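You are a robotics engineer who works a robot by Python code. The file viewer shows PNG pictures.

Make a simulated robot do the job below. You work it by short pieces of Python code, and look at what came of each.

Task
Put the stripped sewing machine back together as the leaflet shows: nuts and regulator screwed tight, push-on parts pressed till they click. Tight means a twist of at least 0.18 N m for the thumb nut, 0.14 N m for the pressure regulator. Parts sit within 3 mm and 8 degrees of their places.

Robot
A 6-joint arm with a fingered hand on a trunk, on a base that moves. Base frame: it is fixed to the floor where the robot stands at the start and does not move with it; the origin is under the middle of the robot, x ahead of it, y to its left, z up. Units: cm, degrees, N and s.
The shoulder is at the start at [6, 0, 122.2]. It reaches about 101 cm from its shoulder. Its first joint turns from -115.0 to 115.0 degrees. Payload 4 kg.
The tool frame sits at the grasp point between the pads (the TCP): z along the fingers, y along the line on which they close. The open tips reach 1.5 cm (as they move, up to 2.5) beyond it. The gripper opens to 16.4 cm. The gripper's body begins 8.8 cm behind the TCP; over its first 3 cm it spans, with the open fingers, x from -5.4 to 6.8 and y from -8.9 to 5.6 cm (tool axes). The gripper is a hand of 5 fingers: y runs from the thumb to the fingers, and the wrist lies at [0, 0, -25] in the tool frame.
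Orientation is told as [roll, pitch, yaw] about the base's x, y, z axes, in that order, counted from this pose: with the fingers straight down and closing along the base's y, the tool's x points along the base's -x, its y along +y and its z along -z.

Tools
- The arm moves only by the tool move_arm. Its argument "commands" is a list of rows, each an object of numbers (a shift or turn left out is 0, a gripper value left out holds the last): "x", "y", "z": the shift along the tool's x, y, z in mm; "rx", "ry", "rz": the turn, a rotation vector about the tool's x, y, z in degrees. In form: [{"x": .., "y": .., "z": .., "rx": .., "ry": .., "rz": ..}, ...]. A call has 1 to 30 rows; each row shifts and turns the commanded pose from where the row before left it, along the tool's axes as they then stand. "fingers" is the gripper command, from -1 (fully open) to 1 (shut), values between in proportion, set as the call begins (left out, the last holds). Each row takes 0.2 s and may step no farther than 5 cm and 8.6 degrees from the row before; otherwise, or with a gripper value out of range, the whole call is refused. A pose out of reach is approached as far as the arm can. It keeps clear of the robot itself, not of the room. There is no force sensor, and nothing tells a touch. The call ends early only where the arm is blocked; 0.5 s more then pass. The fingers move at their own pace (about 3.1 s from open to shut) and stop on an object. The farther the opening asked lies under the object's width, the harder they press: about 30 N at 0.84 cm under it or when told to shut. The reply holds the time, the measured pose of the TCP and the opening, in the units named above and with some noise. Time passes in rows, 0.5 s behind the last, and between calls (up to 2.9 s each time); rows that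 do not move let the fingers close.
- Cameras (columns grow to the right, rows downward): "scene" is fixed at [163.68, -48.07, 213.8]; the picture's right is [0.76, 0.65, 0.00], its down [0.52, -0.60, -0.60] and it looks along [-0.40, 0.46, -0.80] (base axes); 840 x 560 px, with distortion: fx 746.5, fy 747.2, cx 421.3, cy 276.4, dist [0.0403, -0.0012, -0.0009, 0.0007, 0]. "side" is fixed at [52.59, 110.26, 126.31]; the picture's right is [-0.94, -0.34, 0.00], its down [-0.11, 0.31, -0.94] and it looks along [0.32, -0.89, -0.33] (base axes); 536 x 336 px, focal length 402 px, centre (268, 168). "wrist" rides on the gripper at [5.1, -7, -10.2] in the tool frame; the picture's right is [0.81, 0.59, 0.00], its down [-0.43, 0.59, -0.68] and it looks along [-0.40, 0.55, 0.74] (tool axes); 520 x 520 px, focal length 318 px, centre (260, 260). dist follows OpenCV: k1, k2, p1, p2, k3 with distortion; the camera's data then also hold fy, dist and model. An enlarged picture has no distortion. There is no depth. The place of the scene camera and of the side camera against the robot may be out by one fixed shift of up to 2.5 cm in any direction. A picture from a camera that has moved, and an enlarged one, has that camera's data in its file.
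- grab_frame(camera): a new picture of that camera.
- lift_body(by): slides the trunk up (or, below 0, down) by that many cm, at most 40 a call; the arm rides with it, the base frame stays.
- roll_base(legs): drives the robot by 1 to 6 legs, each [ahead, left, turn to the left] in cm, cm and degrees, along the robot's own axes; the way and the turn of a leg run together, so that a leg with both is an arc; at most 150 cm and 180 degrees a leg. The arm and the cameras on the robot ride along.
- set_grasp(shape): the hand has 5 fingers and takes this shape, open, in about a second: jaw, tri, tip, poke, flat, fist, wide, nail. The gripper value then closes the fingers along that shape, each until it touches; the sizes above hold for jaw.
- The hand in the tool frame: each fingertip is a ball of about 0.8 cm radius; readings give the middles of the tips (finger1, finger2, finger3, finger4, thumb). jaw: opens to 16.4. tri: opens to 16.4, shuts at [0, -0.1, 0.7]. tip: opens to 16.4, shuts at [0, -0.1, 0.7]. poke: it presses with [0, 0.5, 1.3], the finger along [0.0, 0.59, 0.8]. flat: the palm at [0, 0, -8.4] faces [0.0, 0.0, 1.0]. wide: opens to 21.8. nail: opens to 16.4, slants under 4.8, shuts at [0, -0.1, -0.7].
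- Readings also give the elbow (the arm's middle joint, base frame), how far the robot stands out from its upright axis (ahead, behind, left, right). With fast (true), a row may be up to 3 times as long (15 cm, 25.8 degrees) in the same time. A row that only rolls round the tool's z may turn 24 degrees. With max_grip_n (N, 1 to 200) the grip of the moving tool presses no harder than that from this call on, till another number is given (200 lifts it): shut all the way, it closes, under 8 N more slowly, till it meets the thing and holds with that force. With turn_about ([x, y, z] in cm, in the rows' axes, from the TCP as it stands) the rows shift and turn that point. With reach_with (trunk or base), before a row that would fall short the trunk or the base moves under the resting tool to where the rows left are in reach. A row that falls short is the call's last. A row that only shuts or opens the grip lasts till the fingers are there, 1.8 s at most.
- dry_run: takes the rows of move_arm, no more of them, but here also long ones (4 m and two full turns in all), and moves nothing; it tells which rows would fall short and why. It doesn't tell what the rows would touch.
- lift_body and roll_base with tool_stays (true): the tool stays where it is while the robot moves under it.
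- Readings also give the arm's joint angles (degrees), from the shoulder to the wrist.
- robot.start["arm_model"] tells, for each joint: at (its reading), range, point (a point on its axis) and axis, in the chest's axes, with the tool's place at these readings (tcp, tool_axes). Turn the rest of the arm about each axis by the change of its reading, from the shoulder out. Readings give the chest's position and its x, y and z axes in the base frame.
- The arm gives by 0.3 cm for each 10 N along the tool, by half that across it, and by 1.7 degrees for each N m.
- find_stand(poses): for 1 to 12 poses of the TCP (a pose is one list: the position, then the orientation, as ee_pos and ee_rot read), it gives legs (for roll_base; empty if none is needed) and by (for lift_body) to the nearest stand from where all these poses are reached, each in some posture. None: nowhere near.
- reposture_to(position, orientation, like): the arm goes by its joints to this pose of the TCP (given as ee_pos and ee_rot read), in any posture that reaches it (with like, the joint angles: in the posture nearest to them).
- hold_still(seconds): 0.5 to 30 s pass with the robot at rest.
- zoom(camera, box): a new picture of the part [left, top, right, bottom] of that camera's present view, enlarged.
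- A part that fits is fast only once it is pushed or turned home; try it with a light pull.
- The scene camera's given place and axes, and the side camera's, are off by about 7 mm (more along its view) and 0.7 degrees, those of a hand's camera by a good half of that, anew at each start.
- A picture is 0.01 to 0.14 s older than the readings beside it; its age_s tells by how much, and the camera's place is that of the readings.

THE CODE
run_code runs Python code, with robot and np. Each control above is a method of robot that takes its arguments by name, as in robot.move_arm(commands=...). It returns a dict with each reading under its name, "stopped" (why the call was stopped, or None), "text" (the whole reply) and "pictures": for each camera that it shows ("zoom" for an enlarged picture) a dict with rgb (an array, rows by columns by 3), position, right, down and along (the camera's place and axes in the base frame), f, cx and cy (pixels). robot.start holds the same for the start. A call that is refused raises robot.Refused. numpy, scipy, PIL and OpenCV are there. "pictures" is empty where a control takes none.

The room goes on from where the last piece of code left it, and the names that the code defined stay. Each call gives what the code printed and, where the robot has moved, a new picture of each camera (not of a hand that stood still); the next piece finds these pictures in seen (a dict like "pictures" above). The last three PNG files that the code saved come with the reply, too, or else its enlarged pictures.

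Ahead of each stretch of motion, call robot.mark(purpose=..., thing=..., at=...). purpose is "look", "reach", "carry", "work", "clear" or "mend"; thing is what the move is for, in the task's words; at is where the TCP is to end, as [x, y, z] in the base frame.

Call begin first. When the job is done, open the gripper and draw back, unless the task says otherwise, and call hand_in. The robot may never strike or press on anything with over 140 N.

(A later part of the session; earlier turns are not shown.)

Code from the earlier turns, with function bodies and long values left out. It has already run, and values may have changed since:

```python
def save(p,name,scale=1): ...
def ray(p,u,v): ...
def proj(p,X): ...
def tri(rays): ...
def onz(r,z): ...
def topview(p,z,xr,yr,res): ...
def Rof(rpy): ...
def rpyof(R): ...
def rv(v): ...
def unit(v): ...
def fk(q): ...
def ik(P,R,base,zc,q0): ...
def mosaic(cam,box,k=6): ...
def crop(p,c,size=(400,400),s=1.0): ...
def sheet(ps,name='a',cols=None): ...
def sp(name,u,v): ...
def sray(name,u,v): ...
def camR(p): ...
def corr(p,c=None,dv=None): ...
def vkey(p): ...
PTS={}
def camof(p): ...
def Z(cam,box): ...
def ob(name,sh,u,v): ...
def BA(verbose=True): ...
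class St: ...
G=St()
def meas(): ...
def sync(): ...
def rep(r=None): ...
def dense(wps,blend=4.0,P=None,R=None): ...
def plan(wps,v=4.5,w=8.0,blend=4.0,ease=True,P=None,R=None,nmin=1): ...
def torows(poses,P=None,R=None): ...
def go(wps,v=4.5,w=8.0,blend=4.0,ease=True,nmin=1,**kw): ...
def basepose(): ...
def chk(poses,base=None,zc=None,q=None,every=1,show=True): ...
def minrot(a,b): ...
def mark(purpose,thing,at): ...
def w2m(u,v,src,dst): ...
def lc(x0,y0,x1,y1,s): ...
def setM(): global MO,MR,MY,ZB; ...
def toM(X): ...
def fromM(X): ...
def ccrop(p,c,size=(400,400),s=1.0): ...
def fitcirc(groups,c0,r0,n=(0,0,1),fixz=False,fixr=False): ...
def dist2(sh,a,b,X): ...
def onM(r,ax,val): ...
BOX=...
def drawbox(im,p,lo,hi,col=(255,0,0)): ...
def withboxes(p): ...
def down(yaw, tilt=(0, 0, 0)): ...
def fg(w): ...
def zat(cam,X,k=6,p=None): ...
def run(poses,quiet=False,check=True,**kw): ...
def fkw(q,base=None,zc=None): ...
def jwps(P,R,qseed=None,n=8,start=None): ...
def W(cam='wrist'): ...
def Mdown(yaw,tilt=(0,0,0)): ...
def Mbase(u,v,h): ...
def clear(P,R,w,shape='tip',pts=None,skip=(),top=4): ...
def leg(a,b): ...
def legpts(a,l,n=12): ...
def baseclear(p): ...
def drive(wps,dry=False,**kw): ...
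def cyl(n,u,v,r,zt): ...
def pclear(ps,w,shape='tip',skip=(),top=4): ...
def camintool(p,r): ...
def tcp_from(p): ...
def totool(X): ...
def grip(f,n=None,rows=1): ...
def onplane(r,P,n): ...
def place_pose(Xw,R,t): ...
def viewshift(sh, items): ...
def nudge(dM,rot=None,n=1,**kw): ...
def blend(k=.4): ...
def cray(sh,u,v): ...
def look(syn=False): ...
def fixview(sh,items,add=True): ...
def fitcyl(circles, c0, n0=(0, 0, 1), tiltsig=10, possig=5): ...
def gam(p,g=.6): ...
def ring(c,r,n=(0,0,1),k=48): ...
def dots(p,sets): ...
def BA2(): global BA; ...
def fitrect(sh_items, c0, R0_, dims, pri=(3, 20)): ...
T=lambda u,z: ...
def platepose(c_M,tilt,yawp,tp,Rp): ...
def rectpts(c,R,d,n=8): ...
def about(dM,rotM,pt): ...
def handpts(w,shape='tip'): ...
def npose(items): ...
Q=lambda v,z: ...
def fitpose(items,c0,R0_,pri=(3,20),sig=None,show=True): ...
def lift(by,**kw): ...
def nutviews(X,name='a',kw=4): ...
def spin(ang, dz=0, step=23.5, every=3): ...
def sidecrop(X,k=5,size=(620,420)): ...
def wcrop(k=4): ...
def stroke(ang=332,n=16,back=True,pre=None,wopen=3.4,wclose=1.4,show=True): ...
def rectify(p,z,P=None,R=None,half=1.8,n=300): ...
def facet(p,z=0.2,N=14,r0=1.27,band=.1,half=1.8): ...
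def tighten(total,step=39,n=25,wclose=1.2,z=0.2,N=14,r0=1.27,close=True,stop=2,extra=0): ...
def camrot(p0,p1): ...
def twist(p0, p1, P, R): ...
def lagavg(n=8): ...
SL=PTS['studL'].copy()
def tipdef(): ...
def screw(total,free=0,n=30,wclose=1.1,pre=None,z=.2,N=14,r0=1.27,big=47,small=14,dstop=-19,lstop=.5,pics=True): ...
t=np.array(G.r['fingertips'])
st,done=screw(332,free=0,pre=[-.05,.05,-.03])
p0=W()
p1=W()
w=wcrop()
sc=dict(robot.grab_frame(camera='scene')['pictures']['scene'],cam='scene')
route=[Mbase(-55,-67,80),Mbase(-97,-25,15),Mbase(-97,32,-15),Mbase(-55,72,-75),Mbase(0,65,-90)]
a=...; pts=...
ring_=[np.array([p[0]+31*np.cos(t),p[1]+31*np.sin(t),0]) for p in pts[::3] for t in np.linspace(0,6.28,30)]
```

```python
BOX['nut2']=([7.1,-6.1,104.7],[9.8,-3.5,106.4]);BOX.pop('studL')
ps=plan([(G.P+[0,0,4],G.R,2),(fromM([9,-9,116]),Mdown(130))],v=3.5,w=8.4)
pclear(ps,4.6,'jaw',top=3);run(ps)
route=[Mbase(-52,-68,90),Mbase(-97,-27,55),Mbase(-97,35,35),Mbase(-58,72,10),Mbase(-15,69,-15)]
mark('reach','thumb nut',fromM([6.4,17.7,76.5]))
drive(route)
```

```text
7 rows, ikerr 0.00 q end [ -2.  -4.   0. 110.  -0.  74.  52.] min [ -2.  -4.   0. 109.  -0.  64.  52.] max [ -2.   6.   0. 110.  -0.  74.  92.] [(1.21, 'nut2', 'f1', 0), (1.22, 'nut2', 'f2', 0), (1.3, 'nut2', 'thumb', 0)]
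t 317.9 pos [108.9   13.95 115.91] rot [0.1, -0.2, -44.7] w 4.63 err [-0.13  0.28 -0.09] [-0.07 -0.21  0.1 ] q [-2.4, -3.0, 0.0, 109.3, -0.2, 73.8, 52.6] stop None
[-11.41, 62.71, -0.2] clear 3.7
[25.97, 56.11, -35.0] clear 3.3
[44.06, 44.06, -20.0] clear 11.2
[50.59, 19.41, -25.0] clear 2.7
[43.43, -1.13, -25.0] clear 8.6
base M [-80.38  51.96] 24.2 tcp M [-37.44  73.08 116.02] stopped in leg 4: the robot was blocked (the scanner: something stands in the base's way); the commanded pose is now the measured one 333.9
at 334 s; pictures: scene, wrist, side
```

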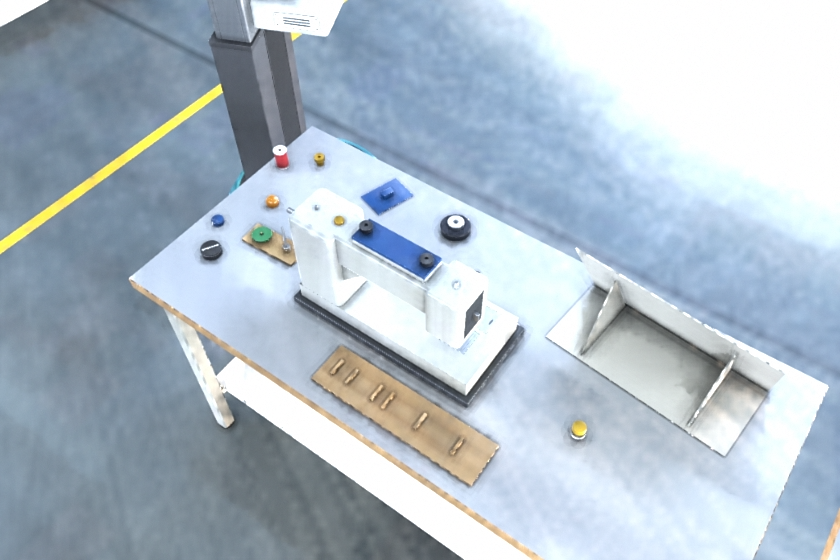

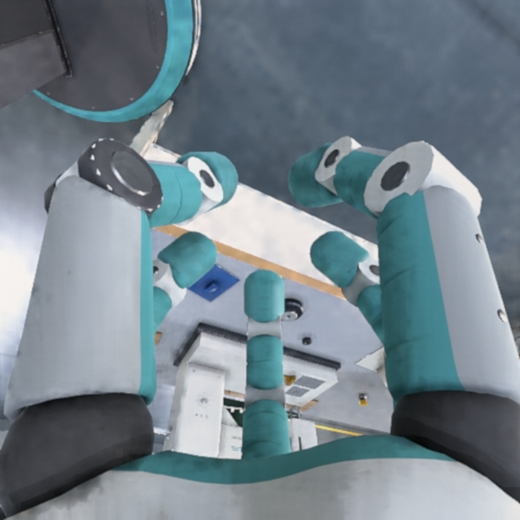

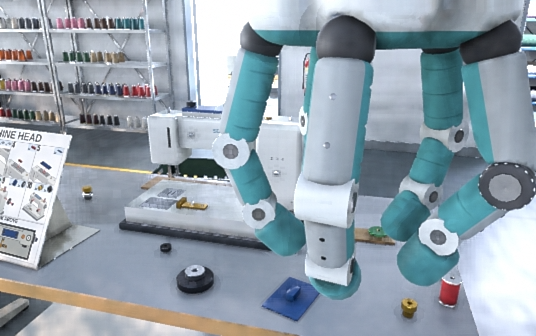

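```python
route=[Mbase(-73,67,8),Mbase(-50,73,-3),Mbase(-15,70,-20)]
drive(route)
```

```text
[11.3, 12.44, -16.22] clear 1.1
[23.28, 5.0, -11.0] clear 7.5
[35.02, 4.05, -17.0] clear 9.5
base M [-14.87  69.64] -20.4 tcp M [ 30.54  54.45 116.03] None 339.6
at 340 s; pictures: scene, wrist, side
```

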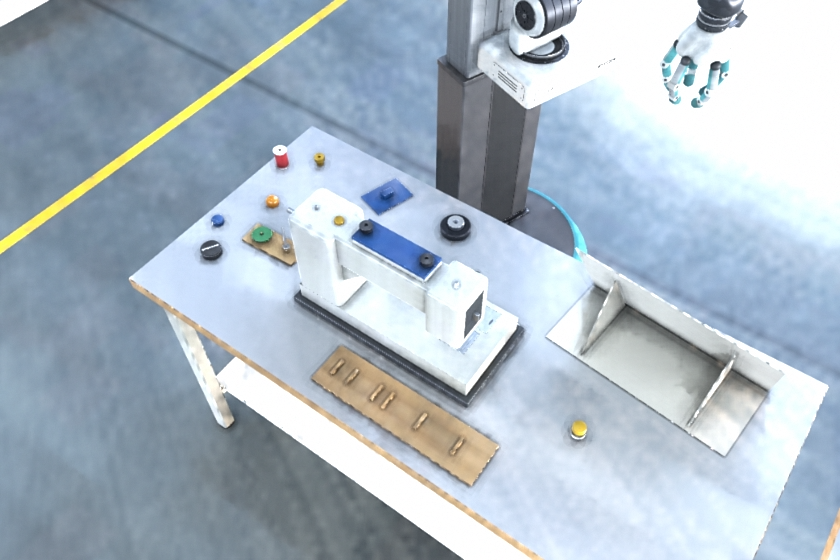

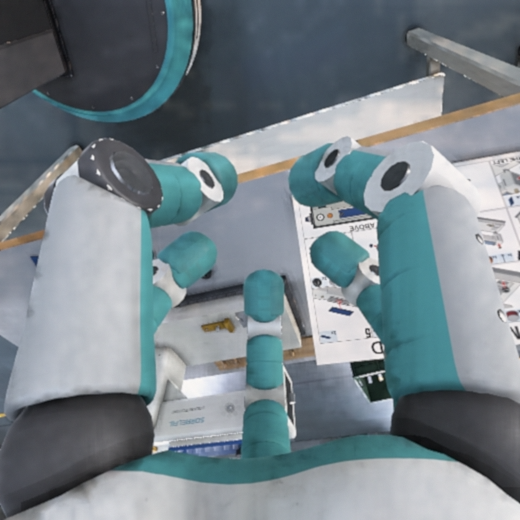

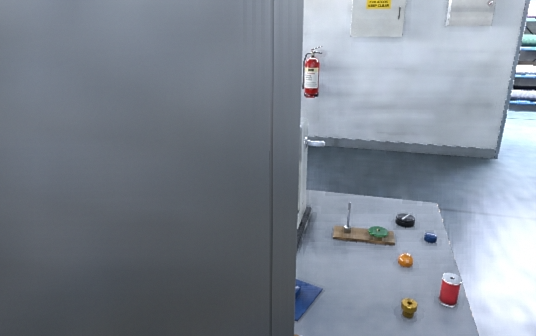

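```python
st=Mbase(-4,64,-90)
chk([(fromM(p),Mdown(y)) for p,y in [([6.4,17.7,76.5],90),([5,5.45,83.4],141),([5,5.45,83.4],-59),([-47.4,26.1,77.5],0),([15.1,-4.8,106],0),([-34.2,-1.5,80],0),([-47.9,8,77],0),([-41.8,-1.9,77],0),([-55,20,80],0),([-18.2,-4.8,116],0),([-5.5,27.5,78],0)]],base=st,zc=113.1,q=[0,50,0,100,0,30,0])
drive([st])
```

```text
0 [104.   40.   76.5] [-15.  38.   0. 123.  -0.  19. -75.] e0.00
1 [103.7  27.7  83.4] [ -10.   40.    0.  102.   -0.   38. -131.] e0.00
2 [103.7  27.7  83.4] [  -6.   39.    0.  106. -164.  -33. -129.] e4.88
3 [49.7 43.5 77.5] [  37.   43.    0.  112. -164.  -18. -174.] e35.33
4 [114.7  18.4 106. ] [ -11.   37.    0.   71. -164.  -70. -174.] e7.98
5 [65.3 17.2 80. ] [  26.   88.    0.   18. -164.  -81. -174.] e22.75
6 [50.8 25.4 77. ] [  38.  100.    0.    2. -164.  -81. -174.] e28.88
7 [57.8 16.1 77. ] [  31.   98.    0.    2. -164.  -81. -174.] e24.07
8 [42.7 36.7 80. ] [  47.   84.    0.   25. -164.  -81. -174.] e34.94
9 [ 81.6  15.4 116. ] [  14.   33.    0.   63. -164.  -81. -174.] e15.26
10 [91.3 48.7 78. ] [ -10.   30.    0.  147. -164.    1. -174.] e9.52
[11.53, 6.07, -69.57] clear 3.7
base M [-4.25 63.5 ] -91.7 tcp M [ -3.92  15.72 115.98] None 343.1
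at 343 s; pictures: scene, wrist, side
```

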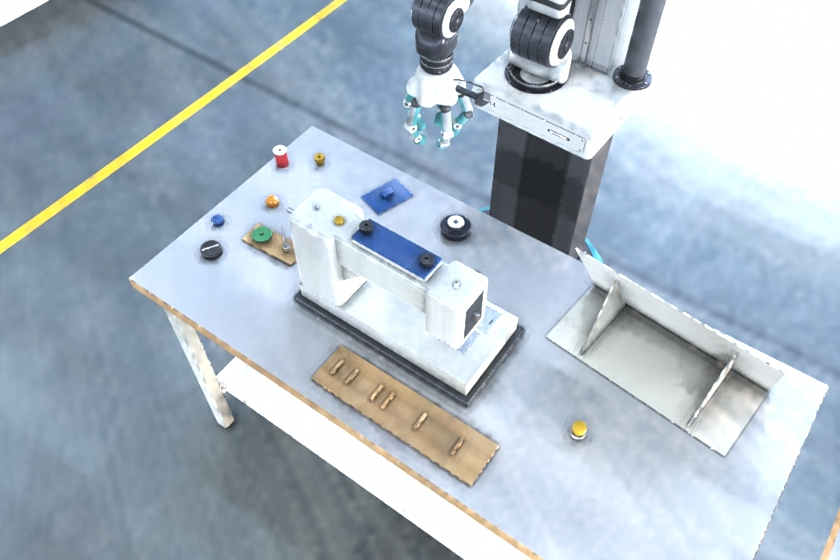

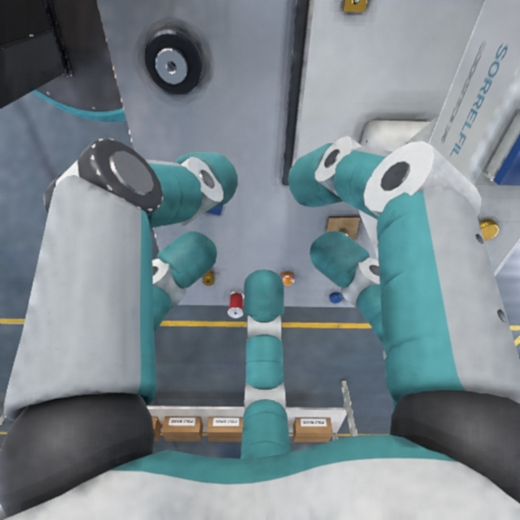

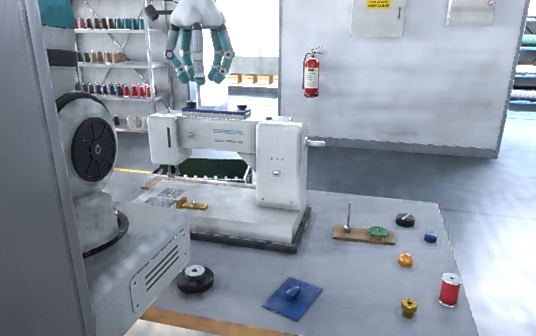

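```python
look();blend(.5);G.zWheel=zat('wrist',PTS['wheelT'],5,G.w)
BOX.pop('nutC');NC=PTS['nutCT'].copy();Pn=np.r_[NC[:2],76.5];Rn=Mdown(72)
ps=plan([(fromM([4,19,100]),Mdown(15),8),(Pn+[0,0,9],Mdown(66),3),(Pn+[0,0,2.6],Rn)],v=4.5,w=14)
assert pclear(ps+[(Pn,Rn)],4.6,'jaw',top=6,skip=('table',))>.3
run(ps,fast=True);look()
sheet([G.w,zat('wrist',NC,4,G.w),G.zWheel],'c')
```

```text
true M [ -3.95  15.78 115.85] z-axis [-0.003, 0.001, -1.0] yaw -51.9 dev [-0.03  0.06 -0.13] [-0.03 -0.03 -0.03] w 4.63
13 rows, ikerr 0.00 q end [-17.  38.   0. 123.  -0.  19. -57.] min [-17.  -3.   0. 112.  -0.  19. -57.] max [ -4.  38.   0. 127.  -0.  71.  46.] [(1.88, 'bed', 'f3', 12), (1.88, 'bed', 'f4', 12), (1.91, 'plinth', 'f3', 12), (1.91, 'plinth', 'f4', 12), (4.31, 'wheel', 'thumb', 12), (4.45, 'fence', 'f3', 11)]
t 346.1 pos [103.94  40.19  79.25] rot [0.2, 0.0, -102.7] w 4.63 err [-0.09  0.21  0.15] [-0.04 -0.2   0.1 ] q [-16.8, 33.3, 0.0, 125.1, 0.3, 21.4, -57.3] stop None
  true M [ 6.28 17.89 79.08] z-axis [0.001, 0.001, -1.0] yaw 72.1 dev [-0.13  0.23 -0.02] [ 0.04 -0.08  0.08] w 4.63
at 346 s; pictures: scene, wrist, side, c.png
```

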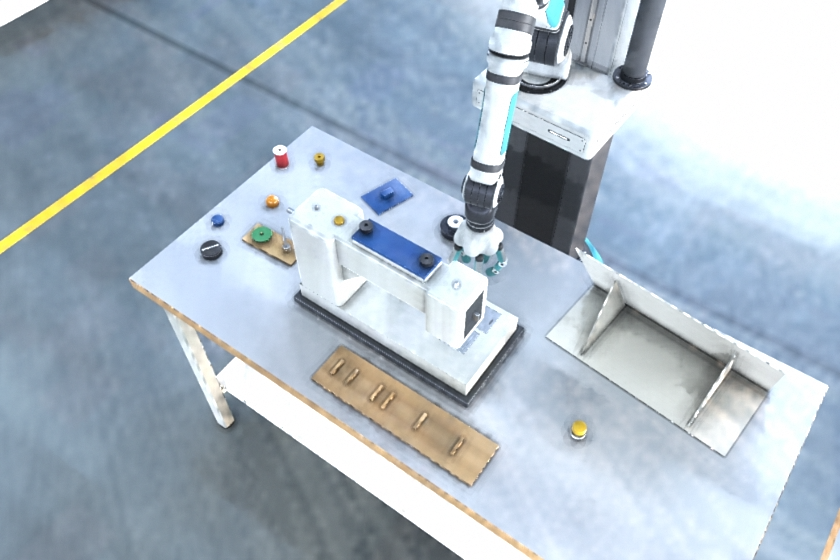

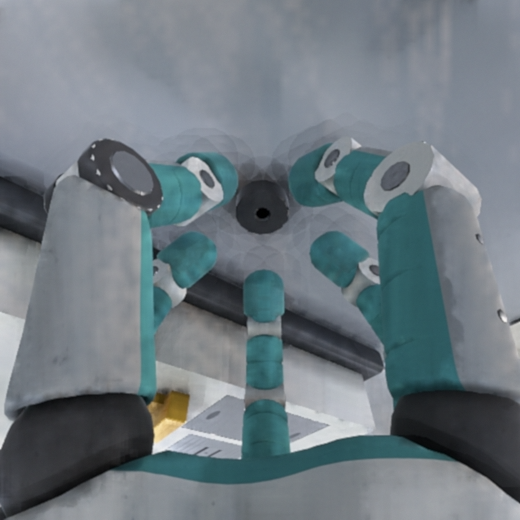

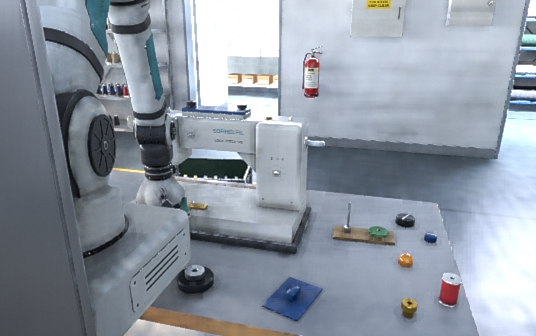

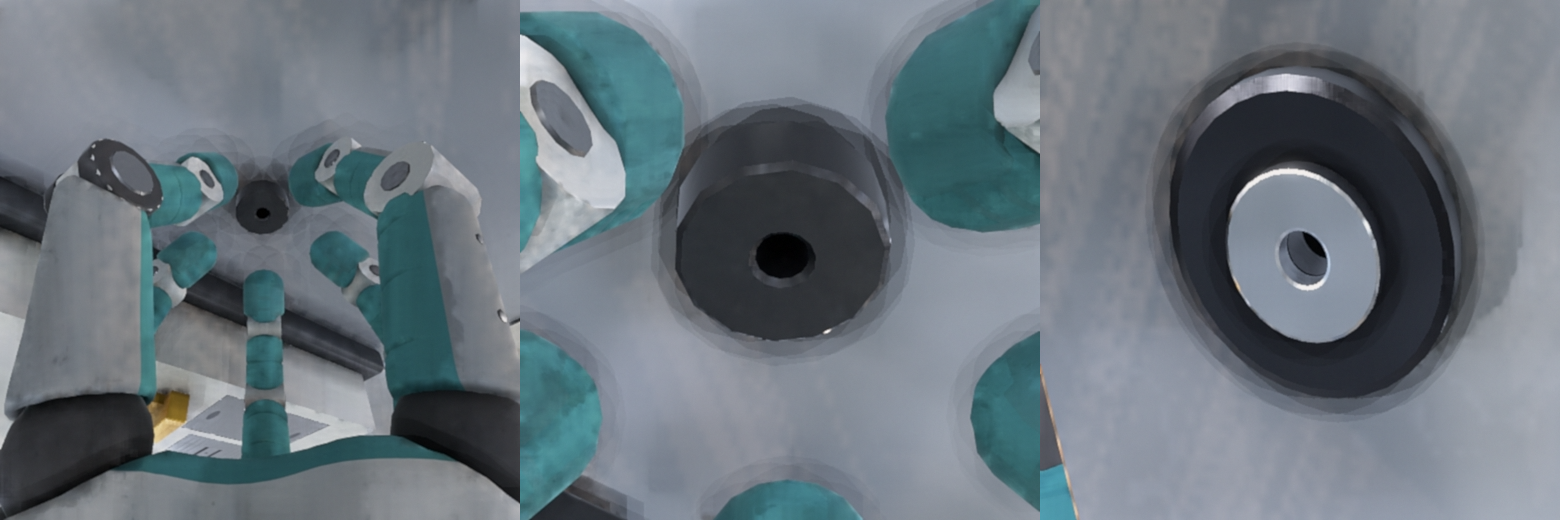

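```python
X=onz(cray('c',782,257),76.31);print(toM(X),toM(NC),toM(X)-toM(G.aP))
blend(1);Pn=np.r_[X[:2],76.8]
go([(Pn+[0,0,1.2],Rn,.8),(Pn,Rn)],v=1.5,quiet=True)
grip(fg(1.8),8,rows=3);look();w0=wcrop()
mark('carry','thumb nut',fromM([4.97,5.45,84.1]))
go([(G.P+[0,0,2.5],Rn)],v=1.2,quiet=True);look();print(G.r['fingertips'])
sheet([w0,wcrop()],'c')
```

```text
[ 6.41 17.71 76.31] [ 6.41 17.66 76.32] [ 0.13 -0.18 -2.77]
  w 2.61 [[1.76, -0.58, 0.51], [1.16, 1.45, 0.51], [-1.15, 1.6, 0.51], [-1.8, -0.56, 0.56], [-0.02, -1.96, 0.53]] None 348.7
  true M [ 6.28 17.61 76.61] z-axis [-0.0, 0.001, -1.0] yaw 72.0 dev [-0.12 -0.1  -0.19] [ 0.09  0.03 -0.01] w 2.61
  true M [ 6.36 17.47 79.25] z-axis [0.0, 0.0, -1.0] yaw 72.1 dev [-0.04 -0.24 -0.05] [ 0.   -0.02  0.08] w 2.61
[[1.76, -0.58, 0.51], [1.16, 1.45, 0.51], [-1.15, 1.6, 0.51], [-1.8, -0.56, 0.56], [-0.02, -1.96, 0.53]]
at 350 s; pictures: scene, wrist, side, c.png
```

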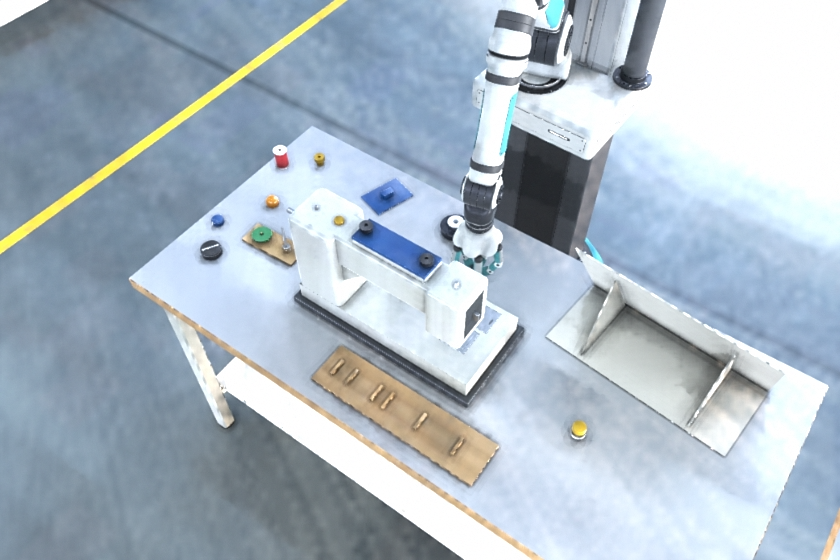

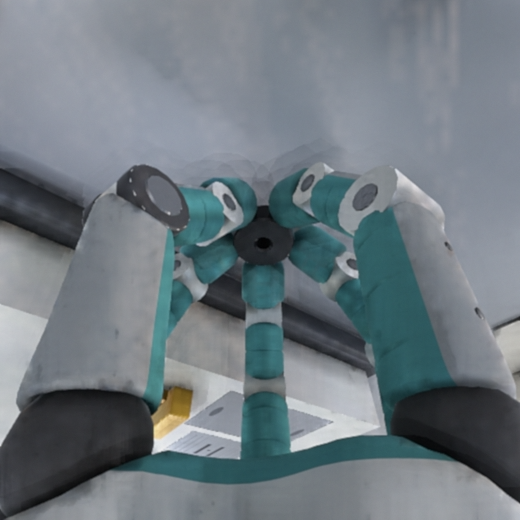

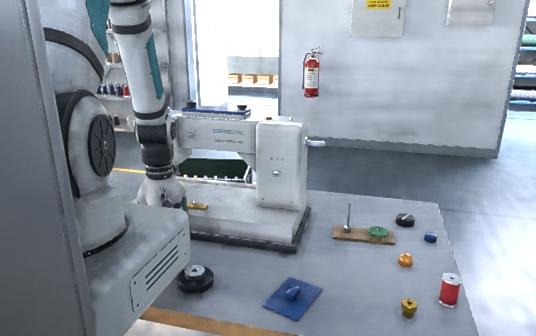

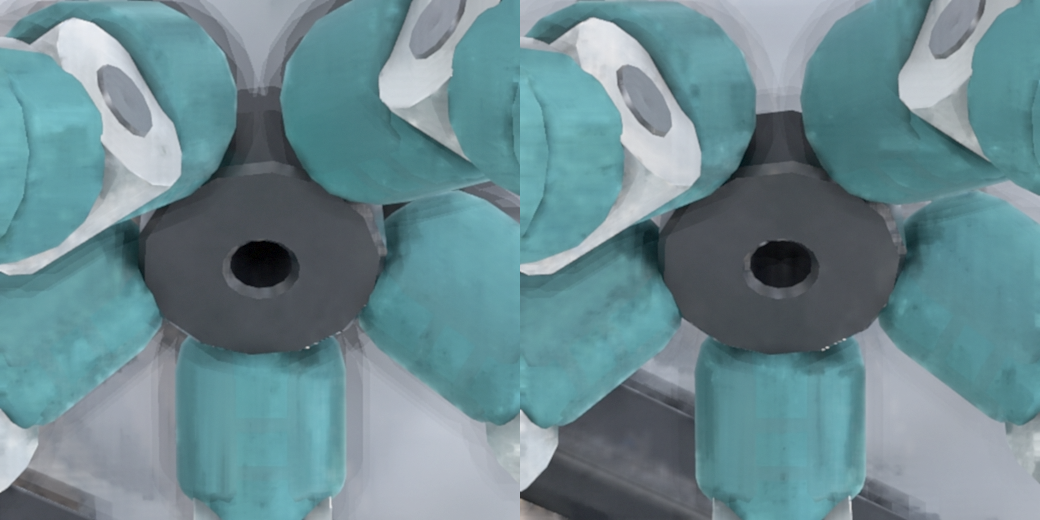

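```python
SG=fromM([4.97,5.45,82.73]);Ph=np.r_[SG[:2],85.0];Rh=Mdown(138)
BOX['tstud']=([6.45,-1,97.8],[7.5,0.35,98.85])
pclear([(np.r_[SG[:2],84.1],Mdown(y)) for y in np.arange(138,-59,-7.)],3.6,'jaw',top=6,skip=('gstud','guide','fence','bed'))
ps=plan([(fromM([6,15,87]),Mdown(100),3.5),(Ph+MR@[0,1.5,2],Mdown(132),1.5),(Ph,Rh)],v=3.5,w=8.4)
assert pclear(ps,2.6,'jaw',top=5,skip=('table','gstud'))>.3
run(ps);look();print(G.r['fingertips'])
sheet([G.w,wcrop(),sidecrop(SG+[0,0,.2],4,(620,520))],'a')
```

```text
29 rows, ikerr 0.00 q end [-12.  38.   0. 103.  -0.  38.  68.] min [ -12.   38.    0.  103.   -0.   38. -128.] max [-12.  38.   0. 103.  -0.  38.  68.] [(0.93, 'arm', 'palm', 5), (1.27, 'head', 'f1', 28), (1.28, 'head', 'f2', 18), (1.28, 'head', 'f3', 7), (1.49, 'tstud', 'palm', 0), (1.64, 'arm', 'f2', 25)]
10 rows, ikerr 0.00 q end [ -12.   37.    0.  104.   -0.   39. -128.] min [ -17.   26.    0.  104.   -0.   24. -128.] max [-12.  37.   0. 124.  -0.  39. -62.] [(0.7, 'fence', 'f3', 9), (0.86, 'arm', 'palm', 9), (1.01, 'tstud', 'palm', 8), (1.14, 'fence', 'f4', 9), (1.64, 'arm', 'f4', 9)]
t 352.2 pos [103.85  27.59  84.68] rot [0.0, 0.1, -37.1] w 2.62 err [ 0.14 -0.1  -0.32] [ 0.06  0.08 -0.3 ] q [-12.1, 37.3, 0.0, 103.6, -0.2, 39.0, -127.2] stop None
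  true M [ 5.01  5.34 84.8 ] z-axis [-0.004, -0.002, -1.0] yaw 137.7 dev [ 0.04 -0.11 -0.2 ] [-0.12  0.23 -0.28] w 2.62
[[1.76, -0.58, 0.51], [1.16, 1.45, 0.51], [-1.12, 1.43, 0.5], [-1.76, -0.63, 0.56], [-0.02, -1.96, 0.53]]
at 352 s; pictures: scene, wrist, side, a.png
```

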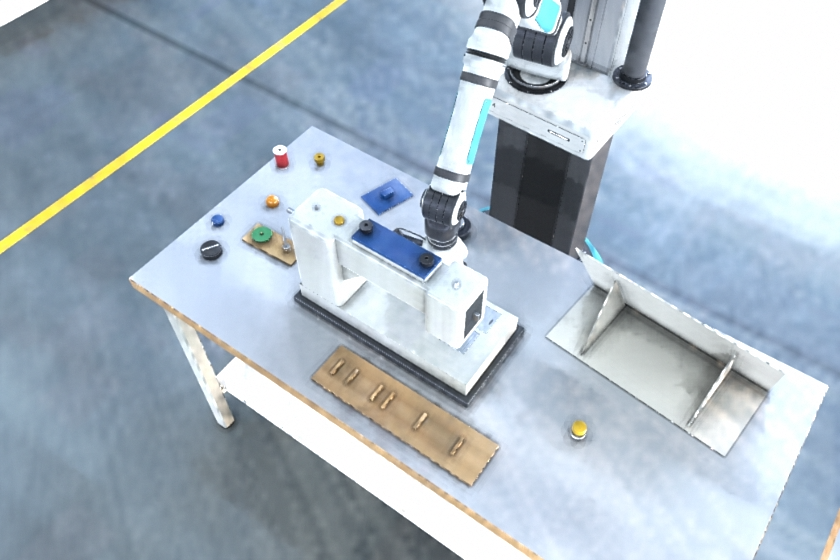

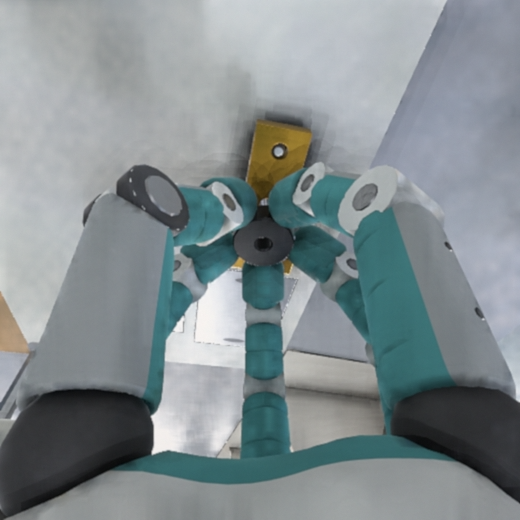

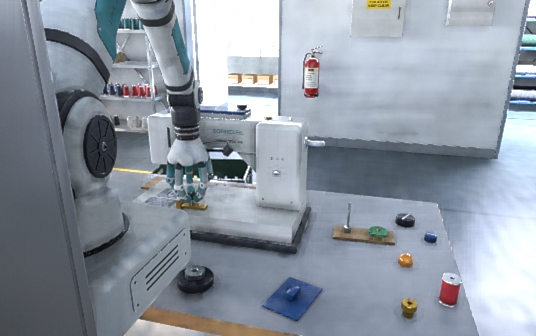

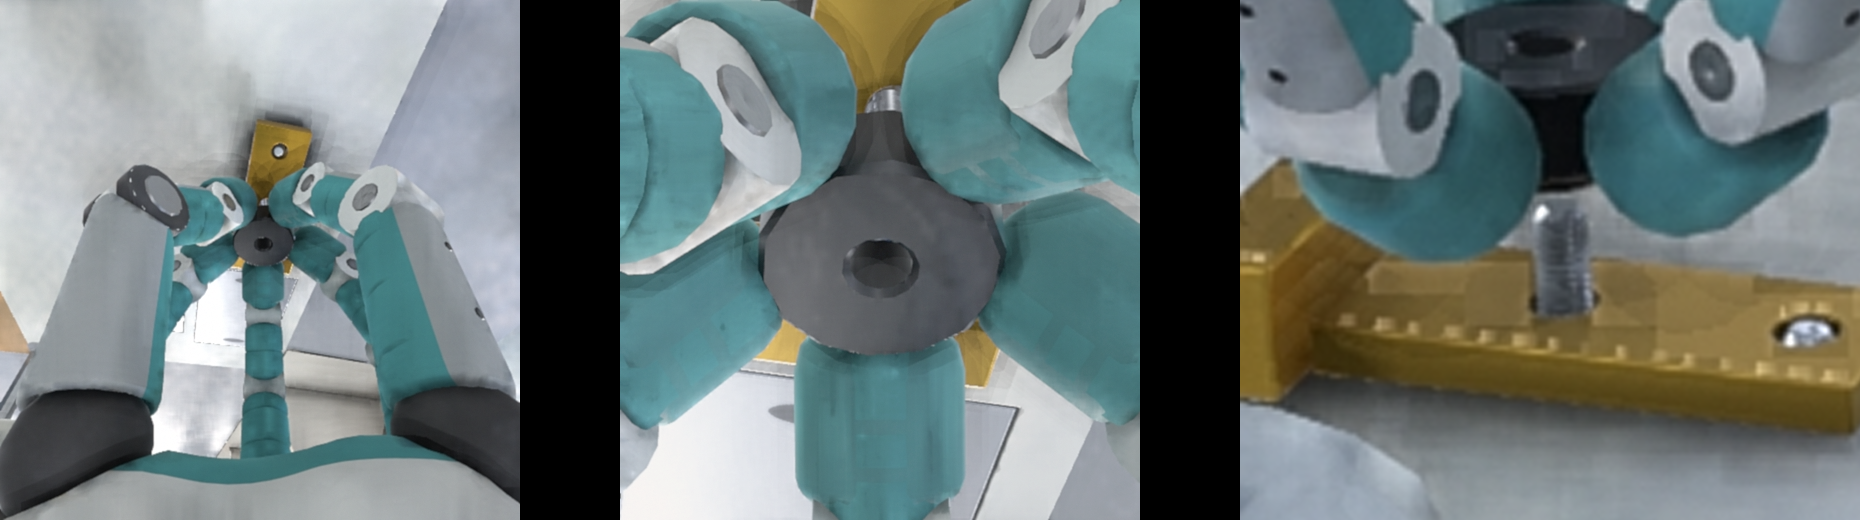

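```python
zp=zat('wrist',PTS['gPinT'],6,G.w);sheet([zp],'b')
fixview('a',[('gPinT',(279,152)),('slFR',(1019,408))],add=False)
X,e=tri([cray('a',880,268),cray('a',1546,46)]);print(toM(X),e,'side stud',onM(cray('a',1561,207),1,5.45),onM(cray('a',1546,46),1,5.45),'stud base edge',toM(onz(cray('a',886,86),81.6)))
```

```text
view shift M [-0.08 -0.07  0.12] res 0.006
  tcp [ 4.92  5.27 84.92] dev [-0.05 -0.18 -0.08]
[ 5.11  5.31 84.47] [0.04 0.04] side stud [ 4.96  5.45 82.65] [ 5.01  5.45 84.52] stud base edge [ 4.61  5.31 81.6 ]
at 352 s; pictures: b.png
```

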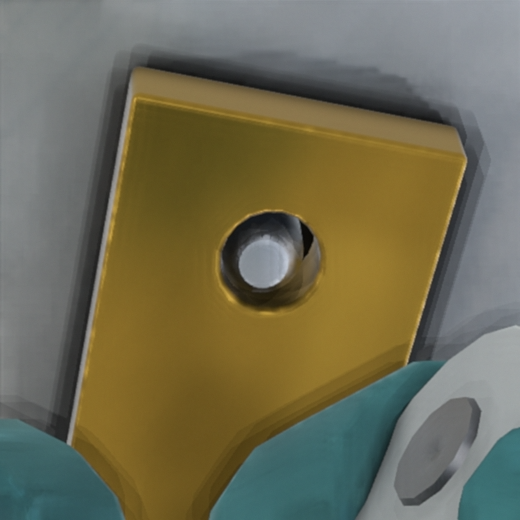

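```python
mark('work','thumb nut',SG+[0,0,1.3])
P1,R1=G.P+MR@[-.13,.09,0],G.R
run([(P1+[0,0,-d],R1) for d in(0,.1,.35,.65,.88,1.0)],quiet=True);look();print(G.r['fingertips'])
sheet([wcrop(),sidecrop(SG+[0,0,-.2],4,(820,520))],'a')
```

```text
true M [ 4.77  5.35 84.02] z-axis [-0.005, -0.0, -1.0] yaw 138.2 dev [-0.07 -0.19  0.02] [-0.02  0.29  0.15] w 2.62
[[1.76, -0.58, 0.51], [1.16, 1.45, 0.51], [-1.12, 1.43, 0.5], [-1.76, -0.63, 0.56], [-0.02, -1.96, 0.53]]
at 354 s; pictures: scene, wrist, side, a.png
```

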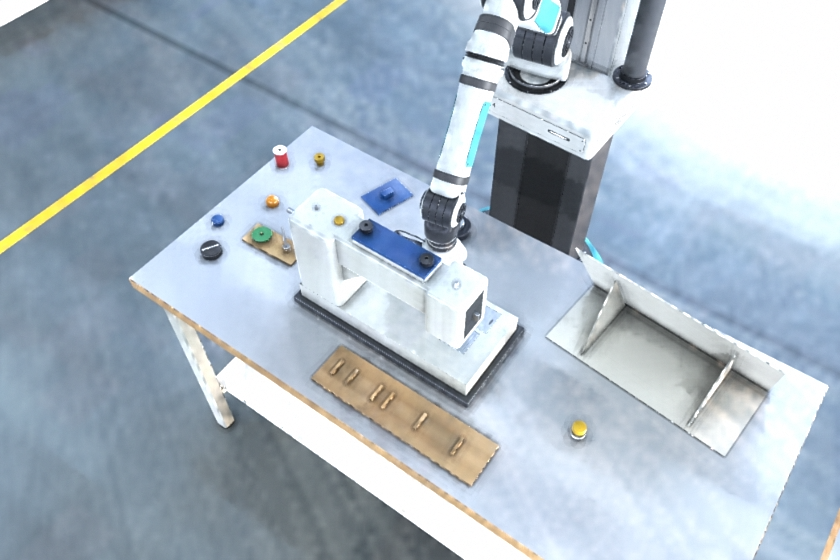

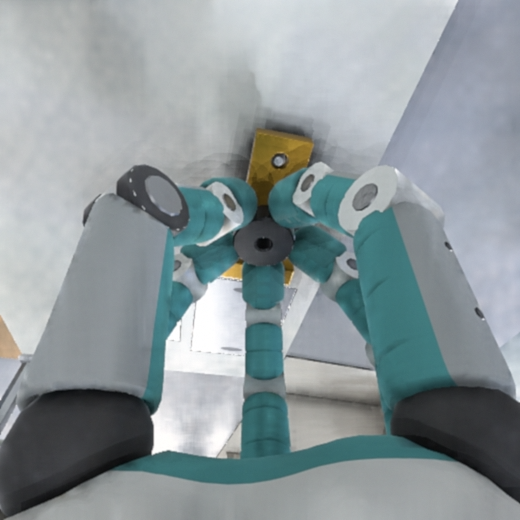

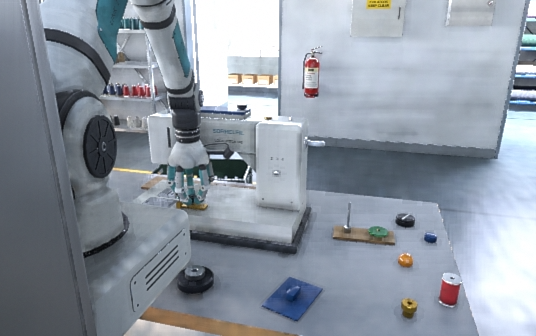

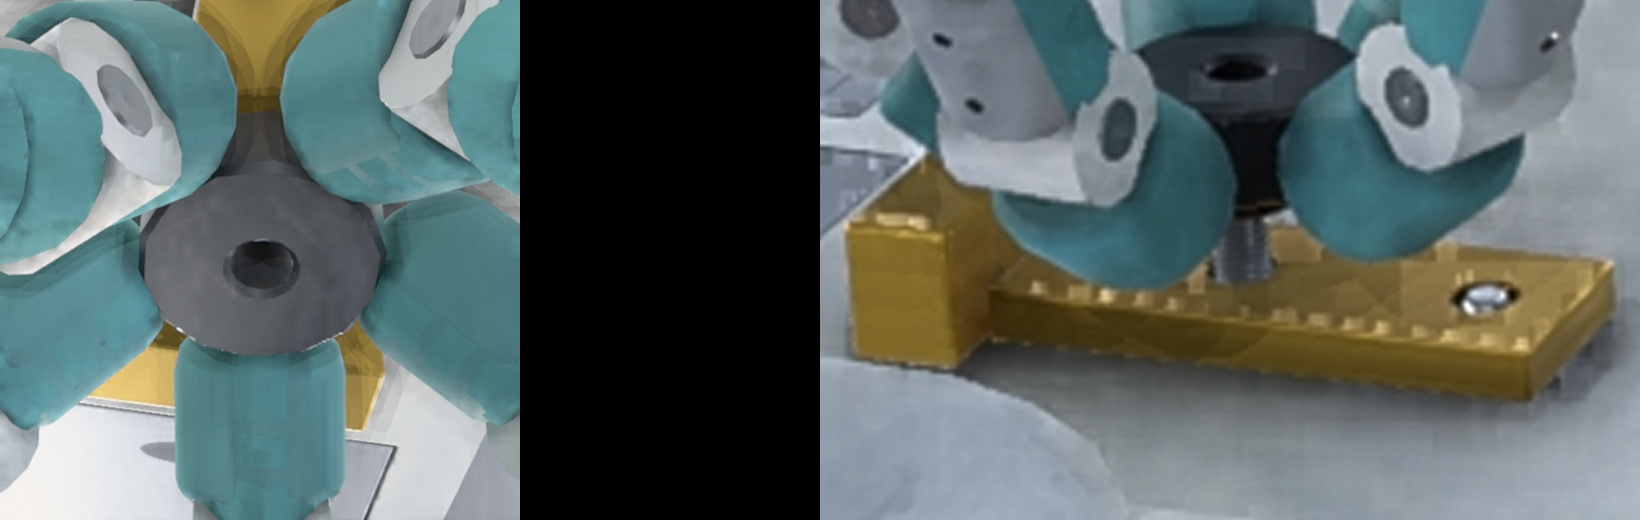

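```python
print(onM(cray('a',1238,70),1,5.45))
nudge([0,0,-.3],n=2);look();print(G.r['fingertips'])
sheet([wcrop(),sidecrop(SG+[0,0,-.2],4,(820,520))],'a')
```

```text
[ 4.89  5.45 83.86]
  true M [ 4.8   5.31 83.82] z-axis [-0.003, -0.001, -1.0] yaw 138.2 dev [-0.04 -0.23  0.12] [-0.07  0.18  0.15] w 2.65
[[1.76, -0.58, 0.51], [1.23, 1.55, 0.48], [-1.12, 1.53, 0.6], [-1.76, -0.63, 0.56], [-0.02, -1.96, 0.53]]
at 354 s; pictures: scene, wrist, side, a.png
```

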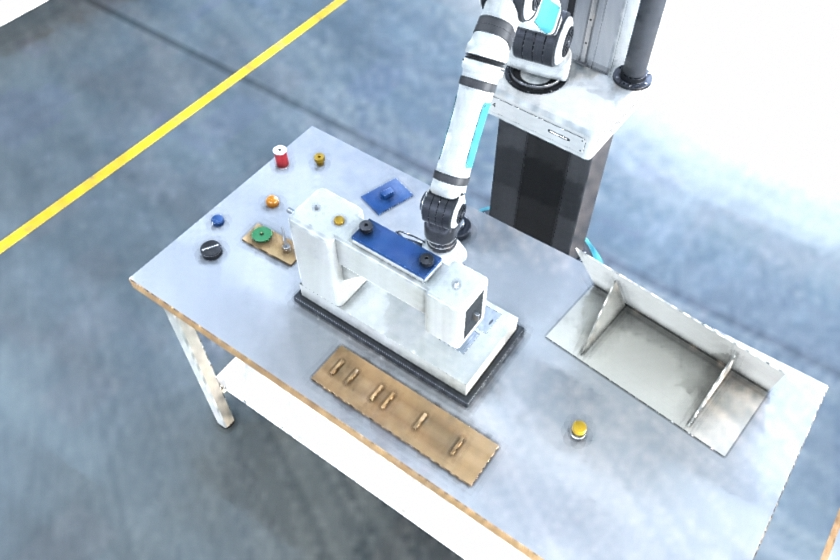

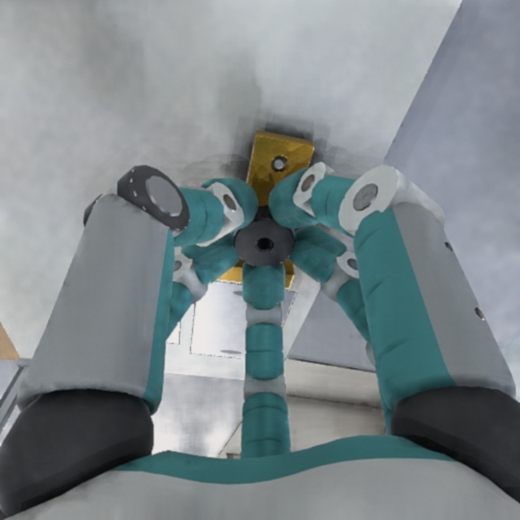

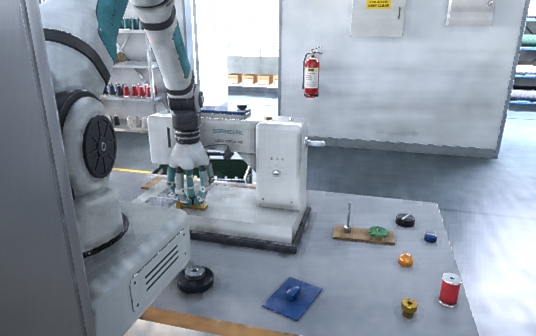

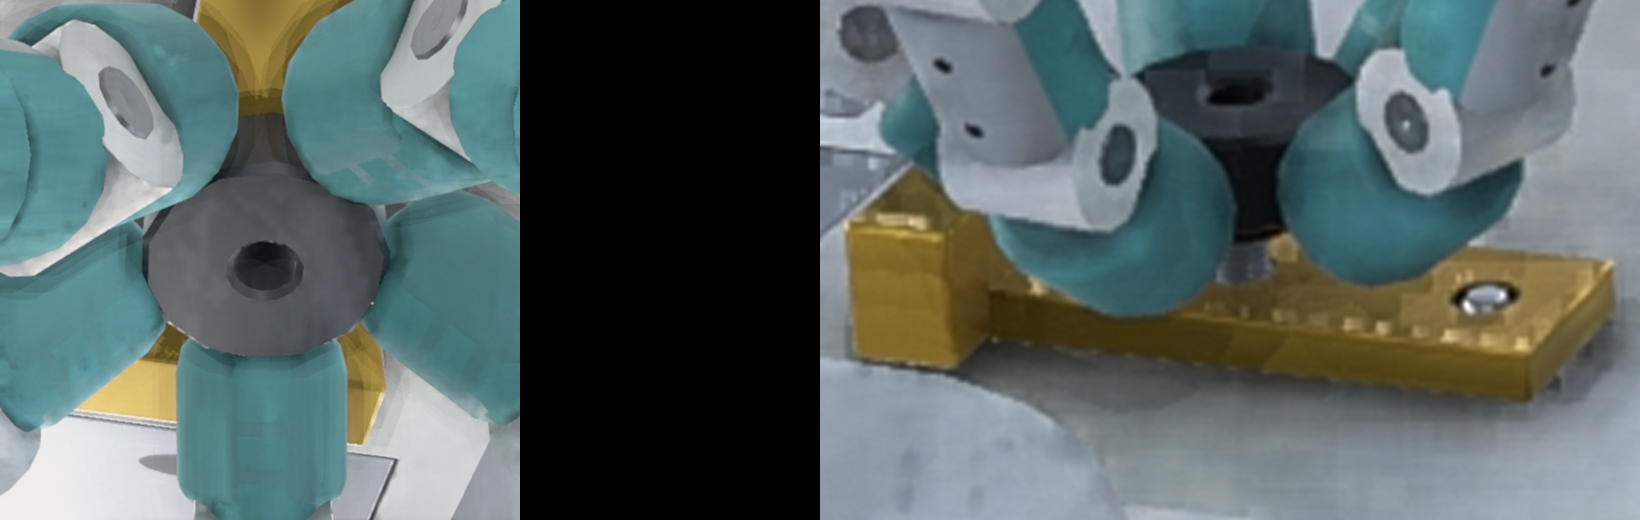

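```python
nudge([0.04,0,-.1],fingers=fg(1.5),max_grip_n=12)
run(spin(47),quiet=True);print(tipdef().round(0),np.array(G.r['fingertips'])[:,2])
if np.abs(tipdef()).max()<9: run(spin(47),quiet=True);print(tipdef().round(0),np.array(G.r['fingertips'])[:,2])
look();sheet([wcrop(),sidecrop(SG+[0,0,-.2],4,(820,520))],'a')
```

```text
[-0. -4.  3. -3.] [0.51 0.61 0.52 0.51 0.44]
[-2. -4.  3. -3.] [0.49 0.52 0.52 0.51 0.44]
  true M [ 4.9   5.48 83.7 ] z-axis [0.002, -0.0, -1.0] yaw 43.8 dev [ 0.02 -0.06  0.1 ] [-0.02 -0.09 -0.17] w 2.61
at 357 s; pictures: scene, wrist, side, a.png
```

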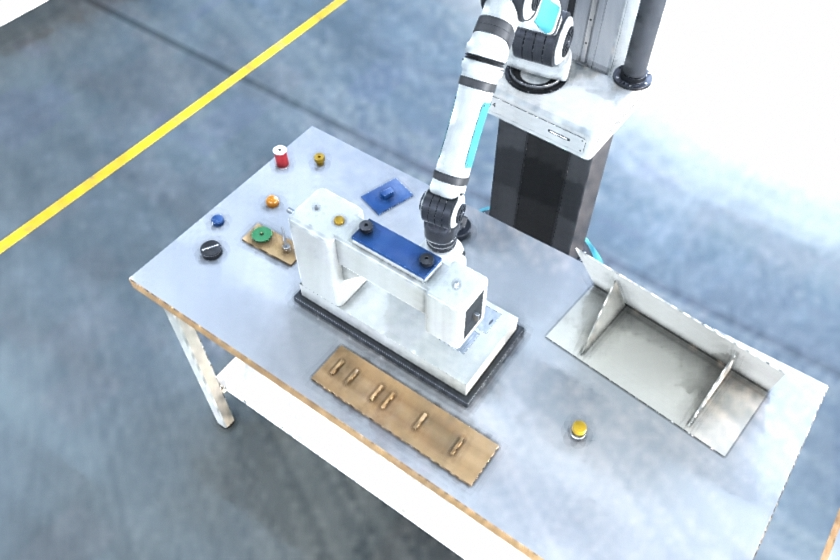

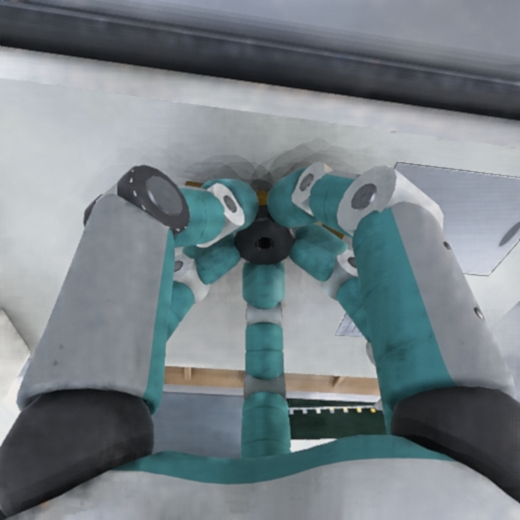

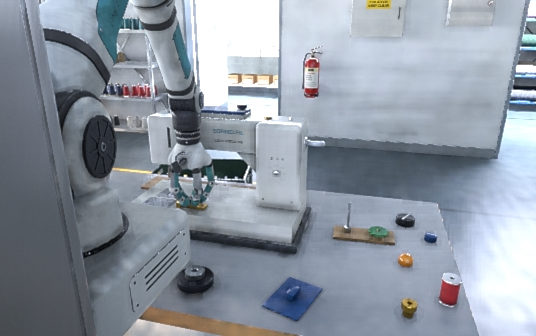

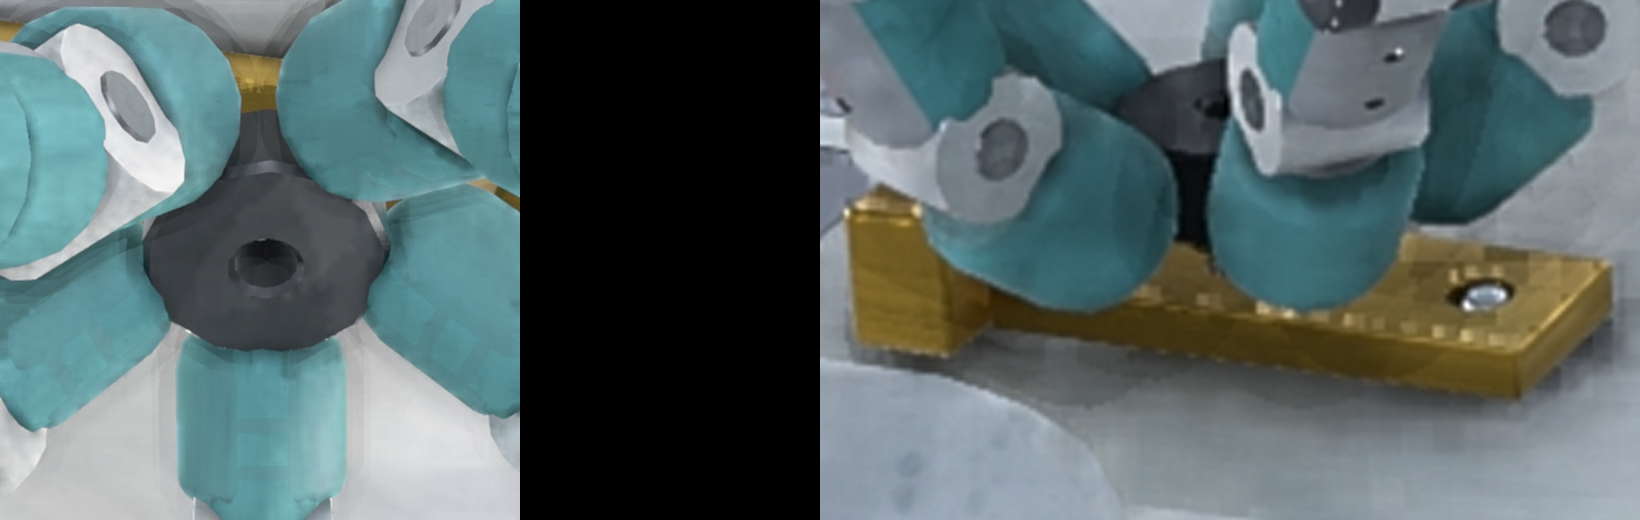

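```python
def windback(ang,up=.35,wopen=3.5):
    P,R=G.P+[0,0,up],G.R
    G.P0=G.P.copy();rows=[(P,R)];Pk,Rk=G.P,G.R;G.P,G.R=P,R;rows+=spin(-ang);G.P,G.R=Pk,Rk
    run(rows,quiet=True,fingers=fg(wopen))
windback(94,.7);look();print(G.r['fingertips'])
sheet([wcrop(),sidecrop(SG+[0,0,-.2],4,(820,520))],'a')
```

```text
true M [ 4.8   5.16 84.37] z-axis [-0.006, 0.005, -1.0] yaw 138.2 dev [-0.08 -0.38  0.07] [0.27 0.32 0.24] w 3.45
[[2.27, -0.78, 0.58], [1.54, 1.9, 0.63], [-1.5, 1.89, 0.65], [-2.24, -0.65, 0.61], [0.01, -2.38, 0.63]]
at 358 s; pictures: scene, wrist, side, a.png
```

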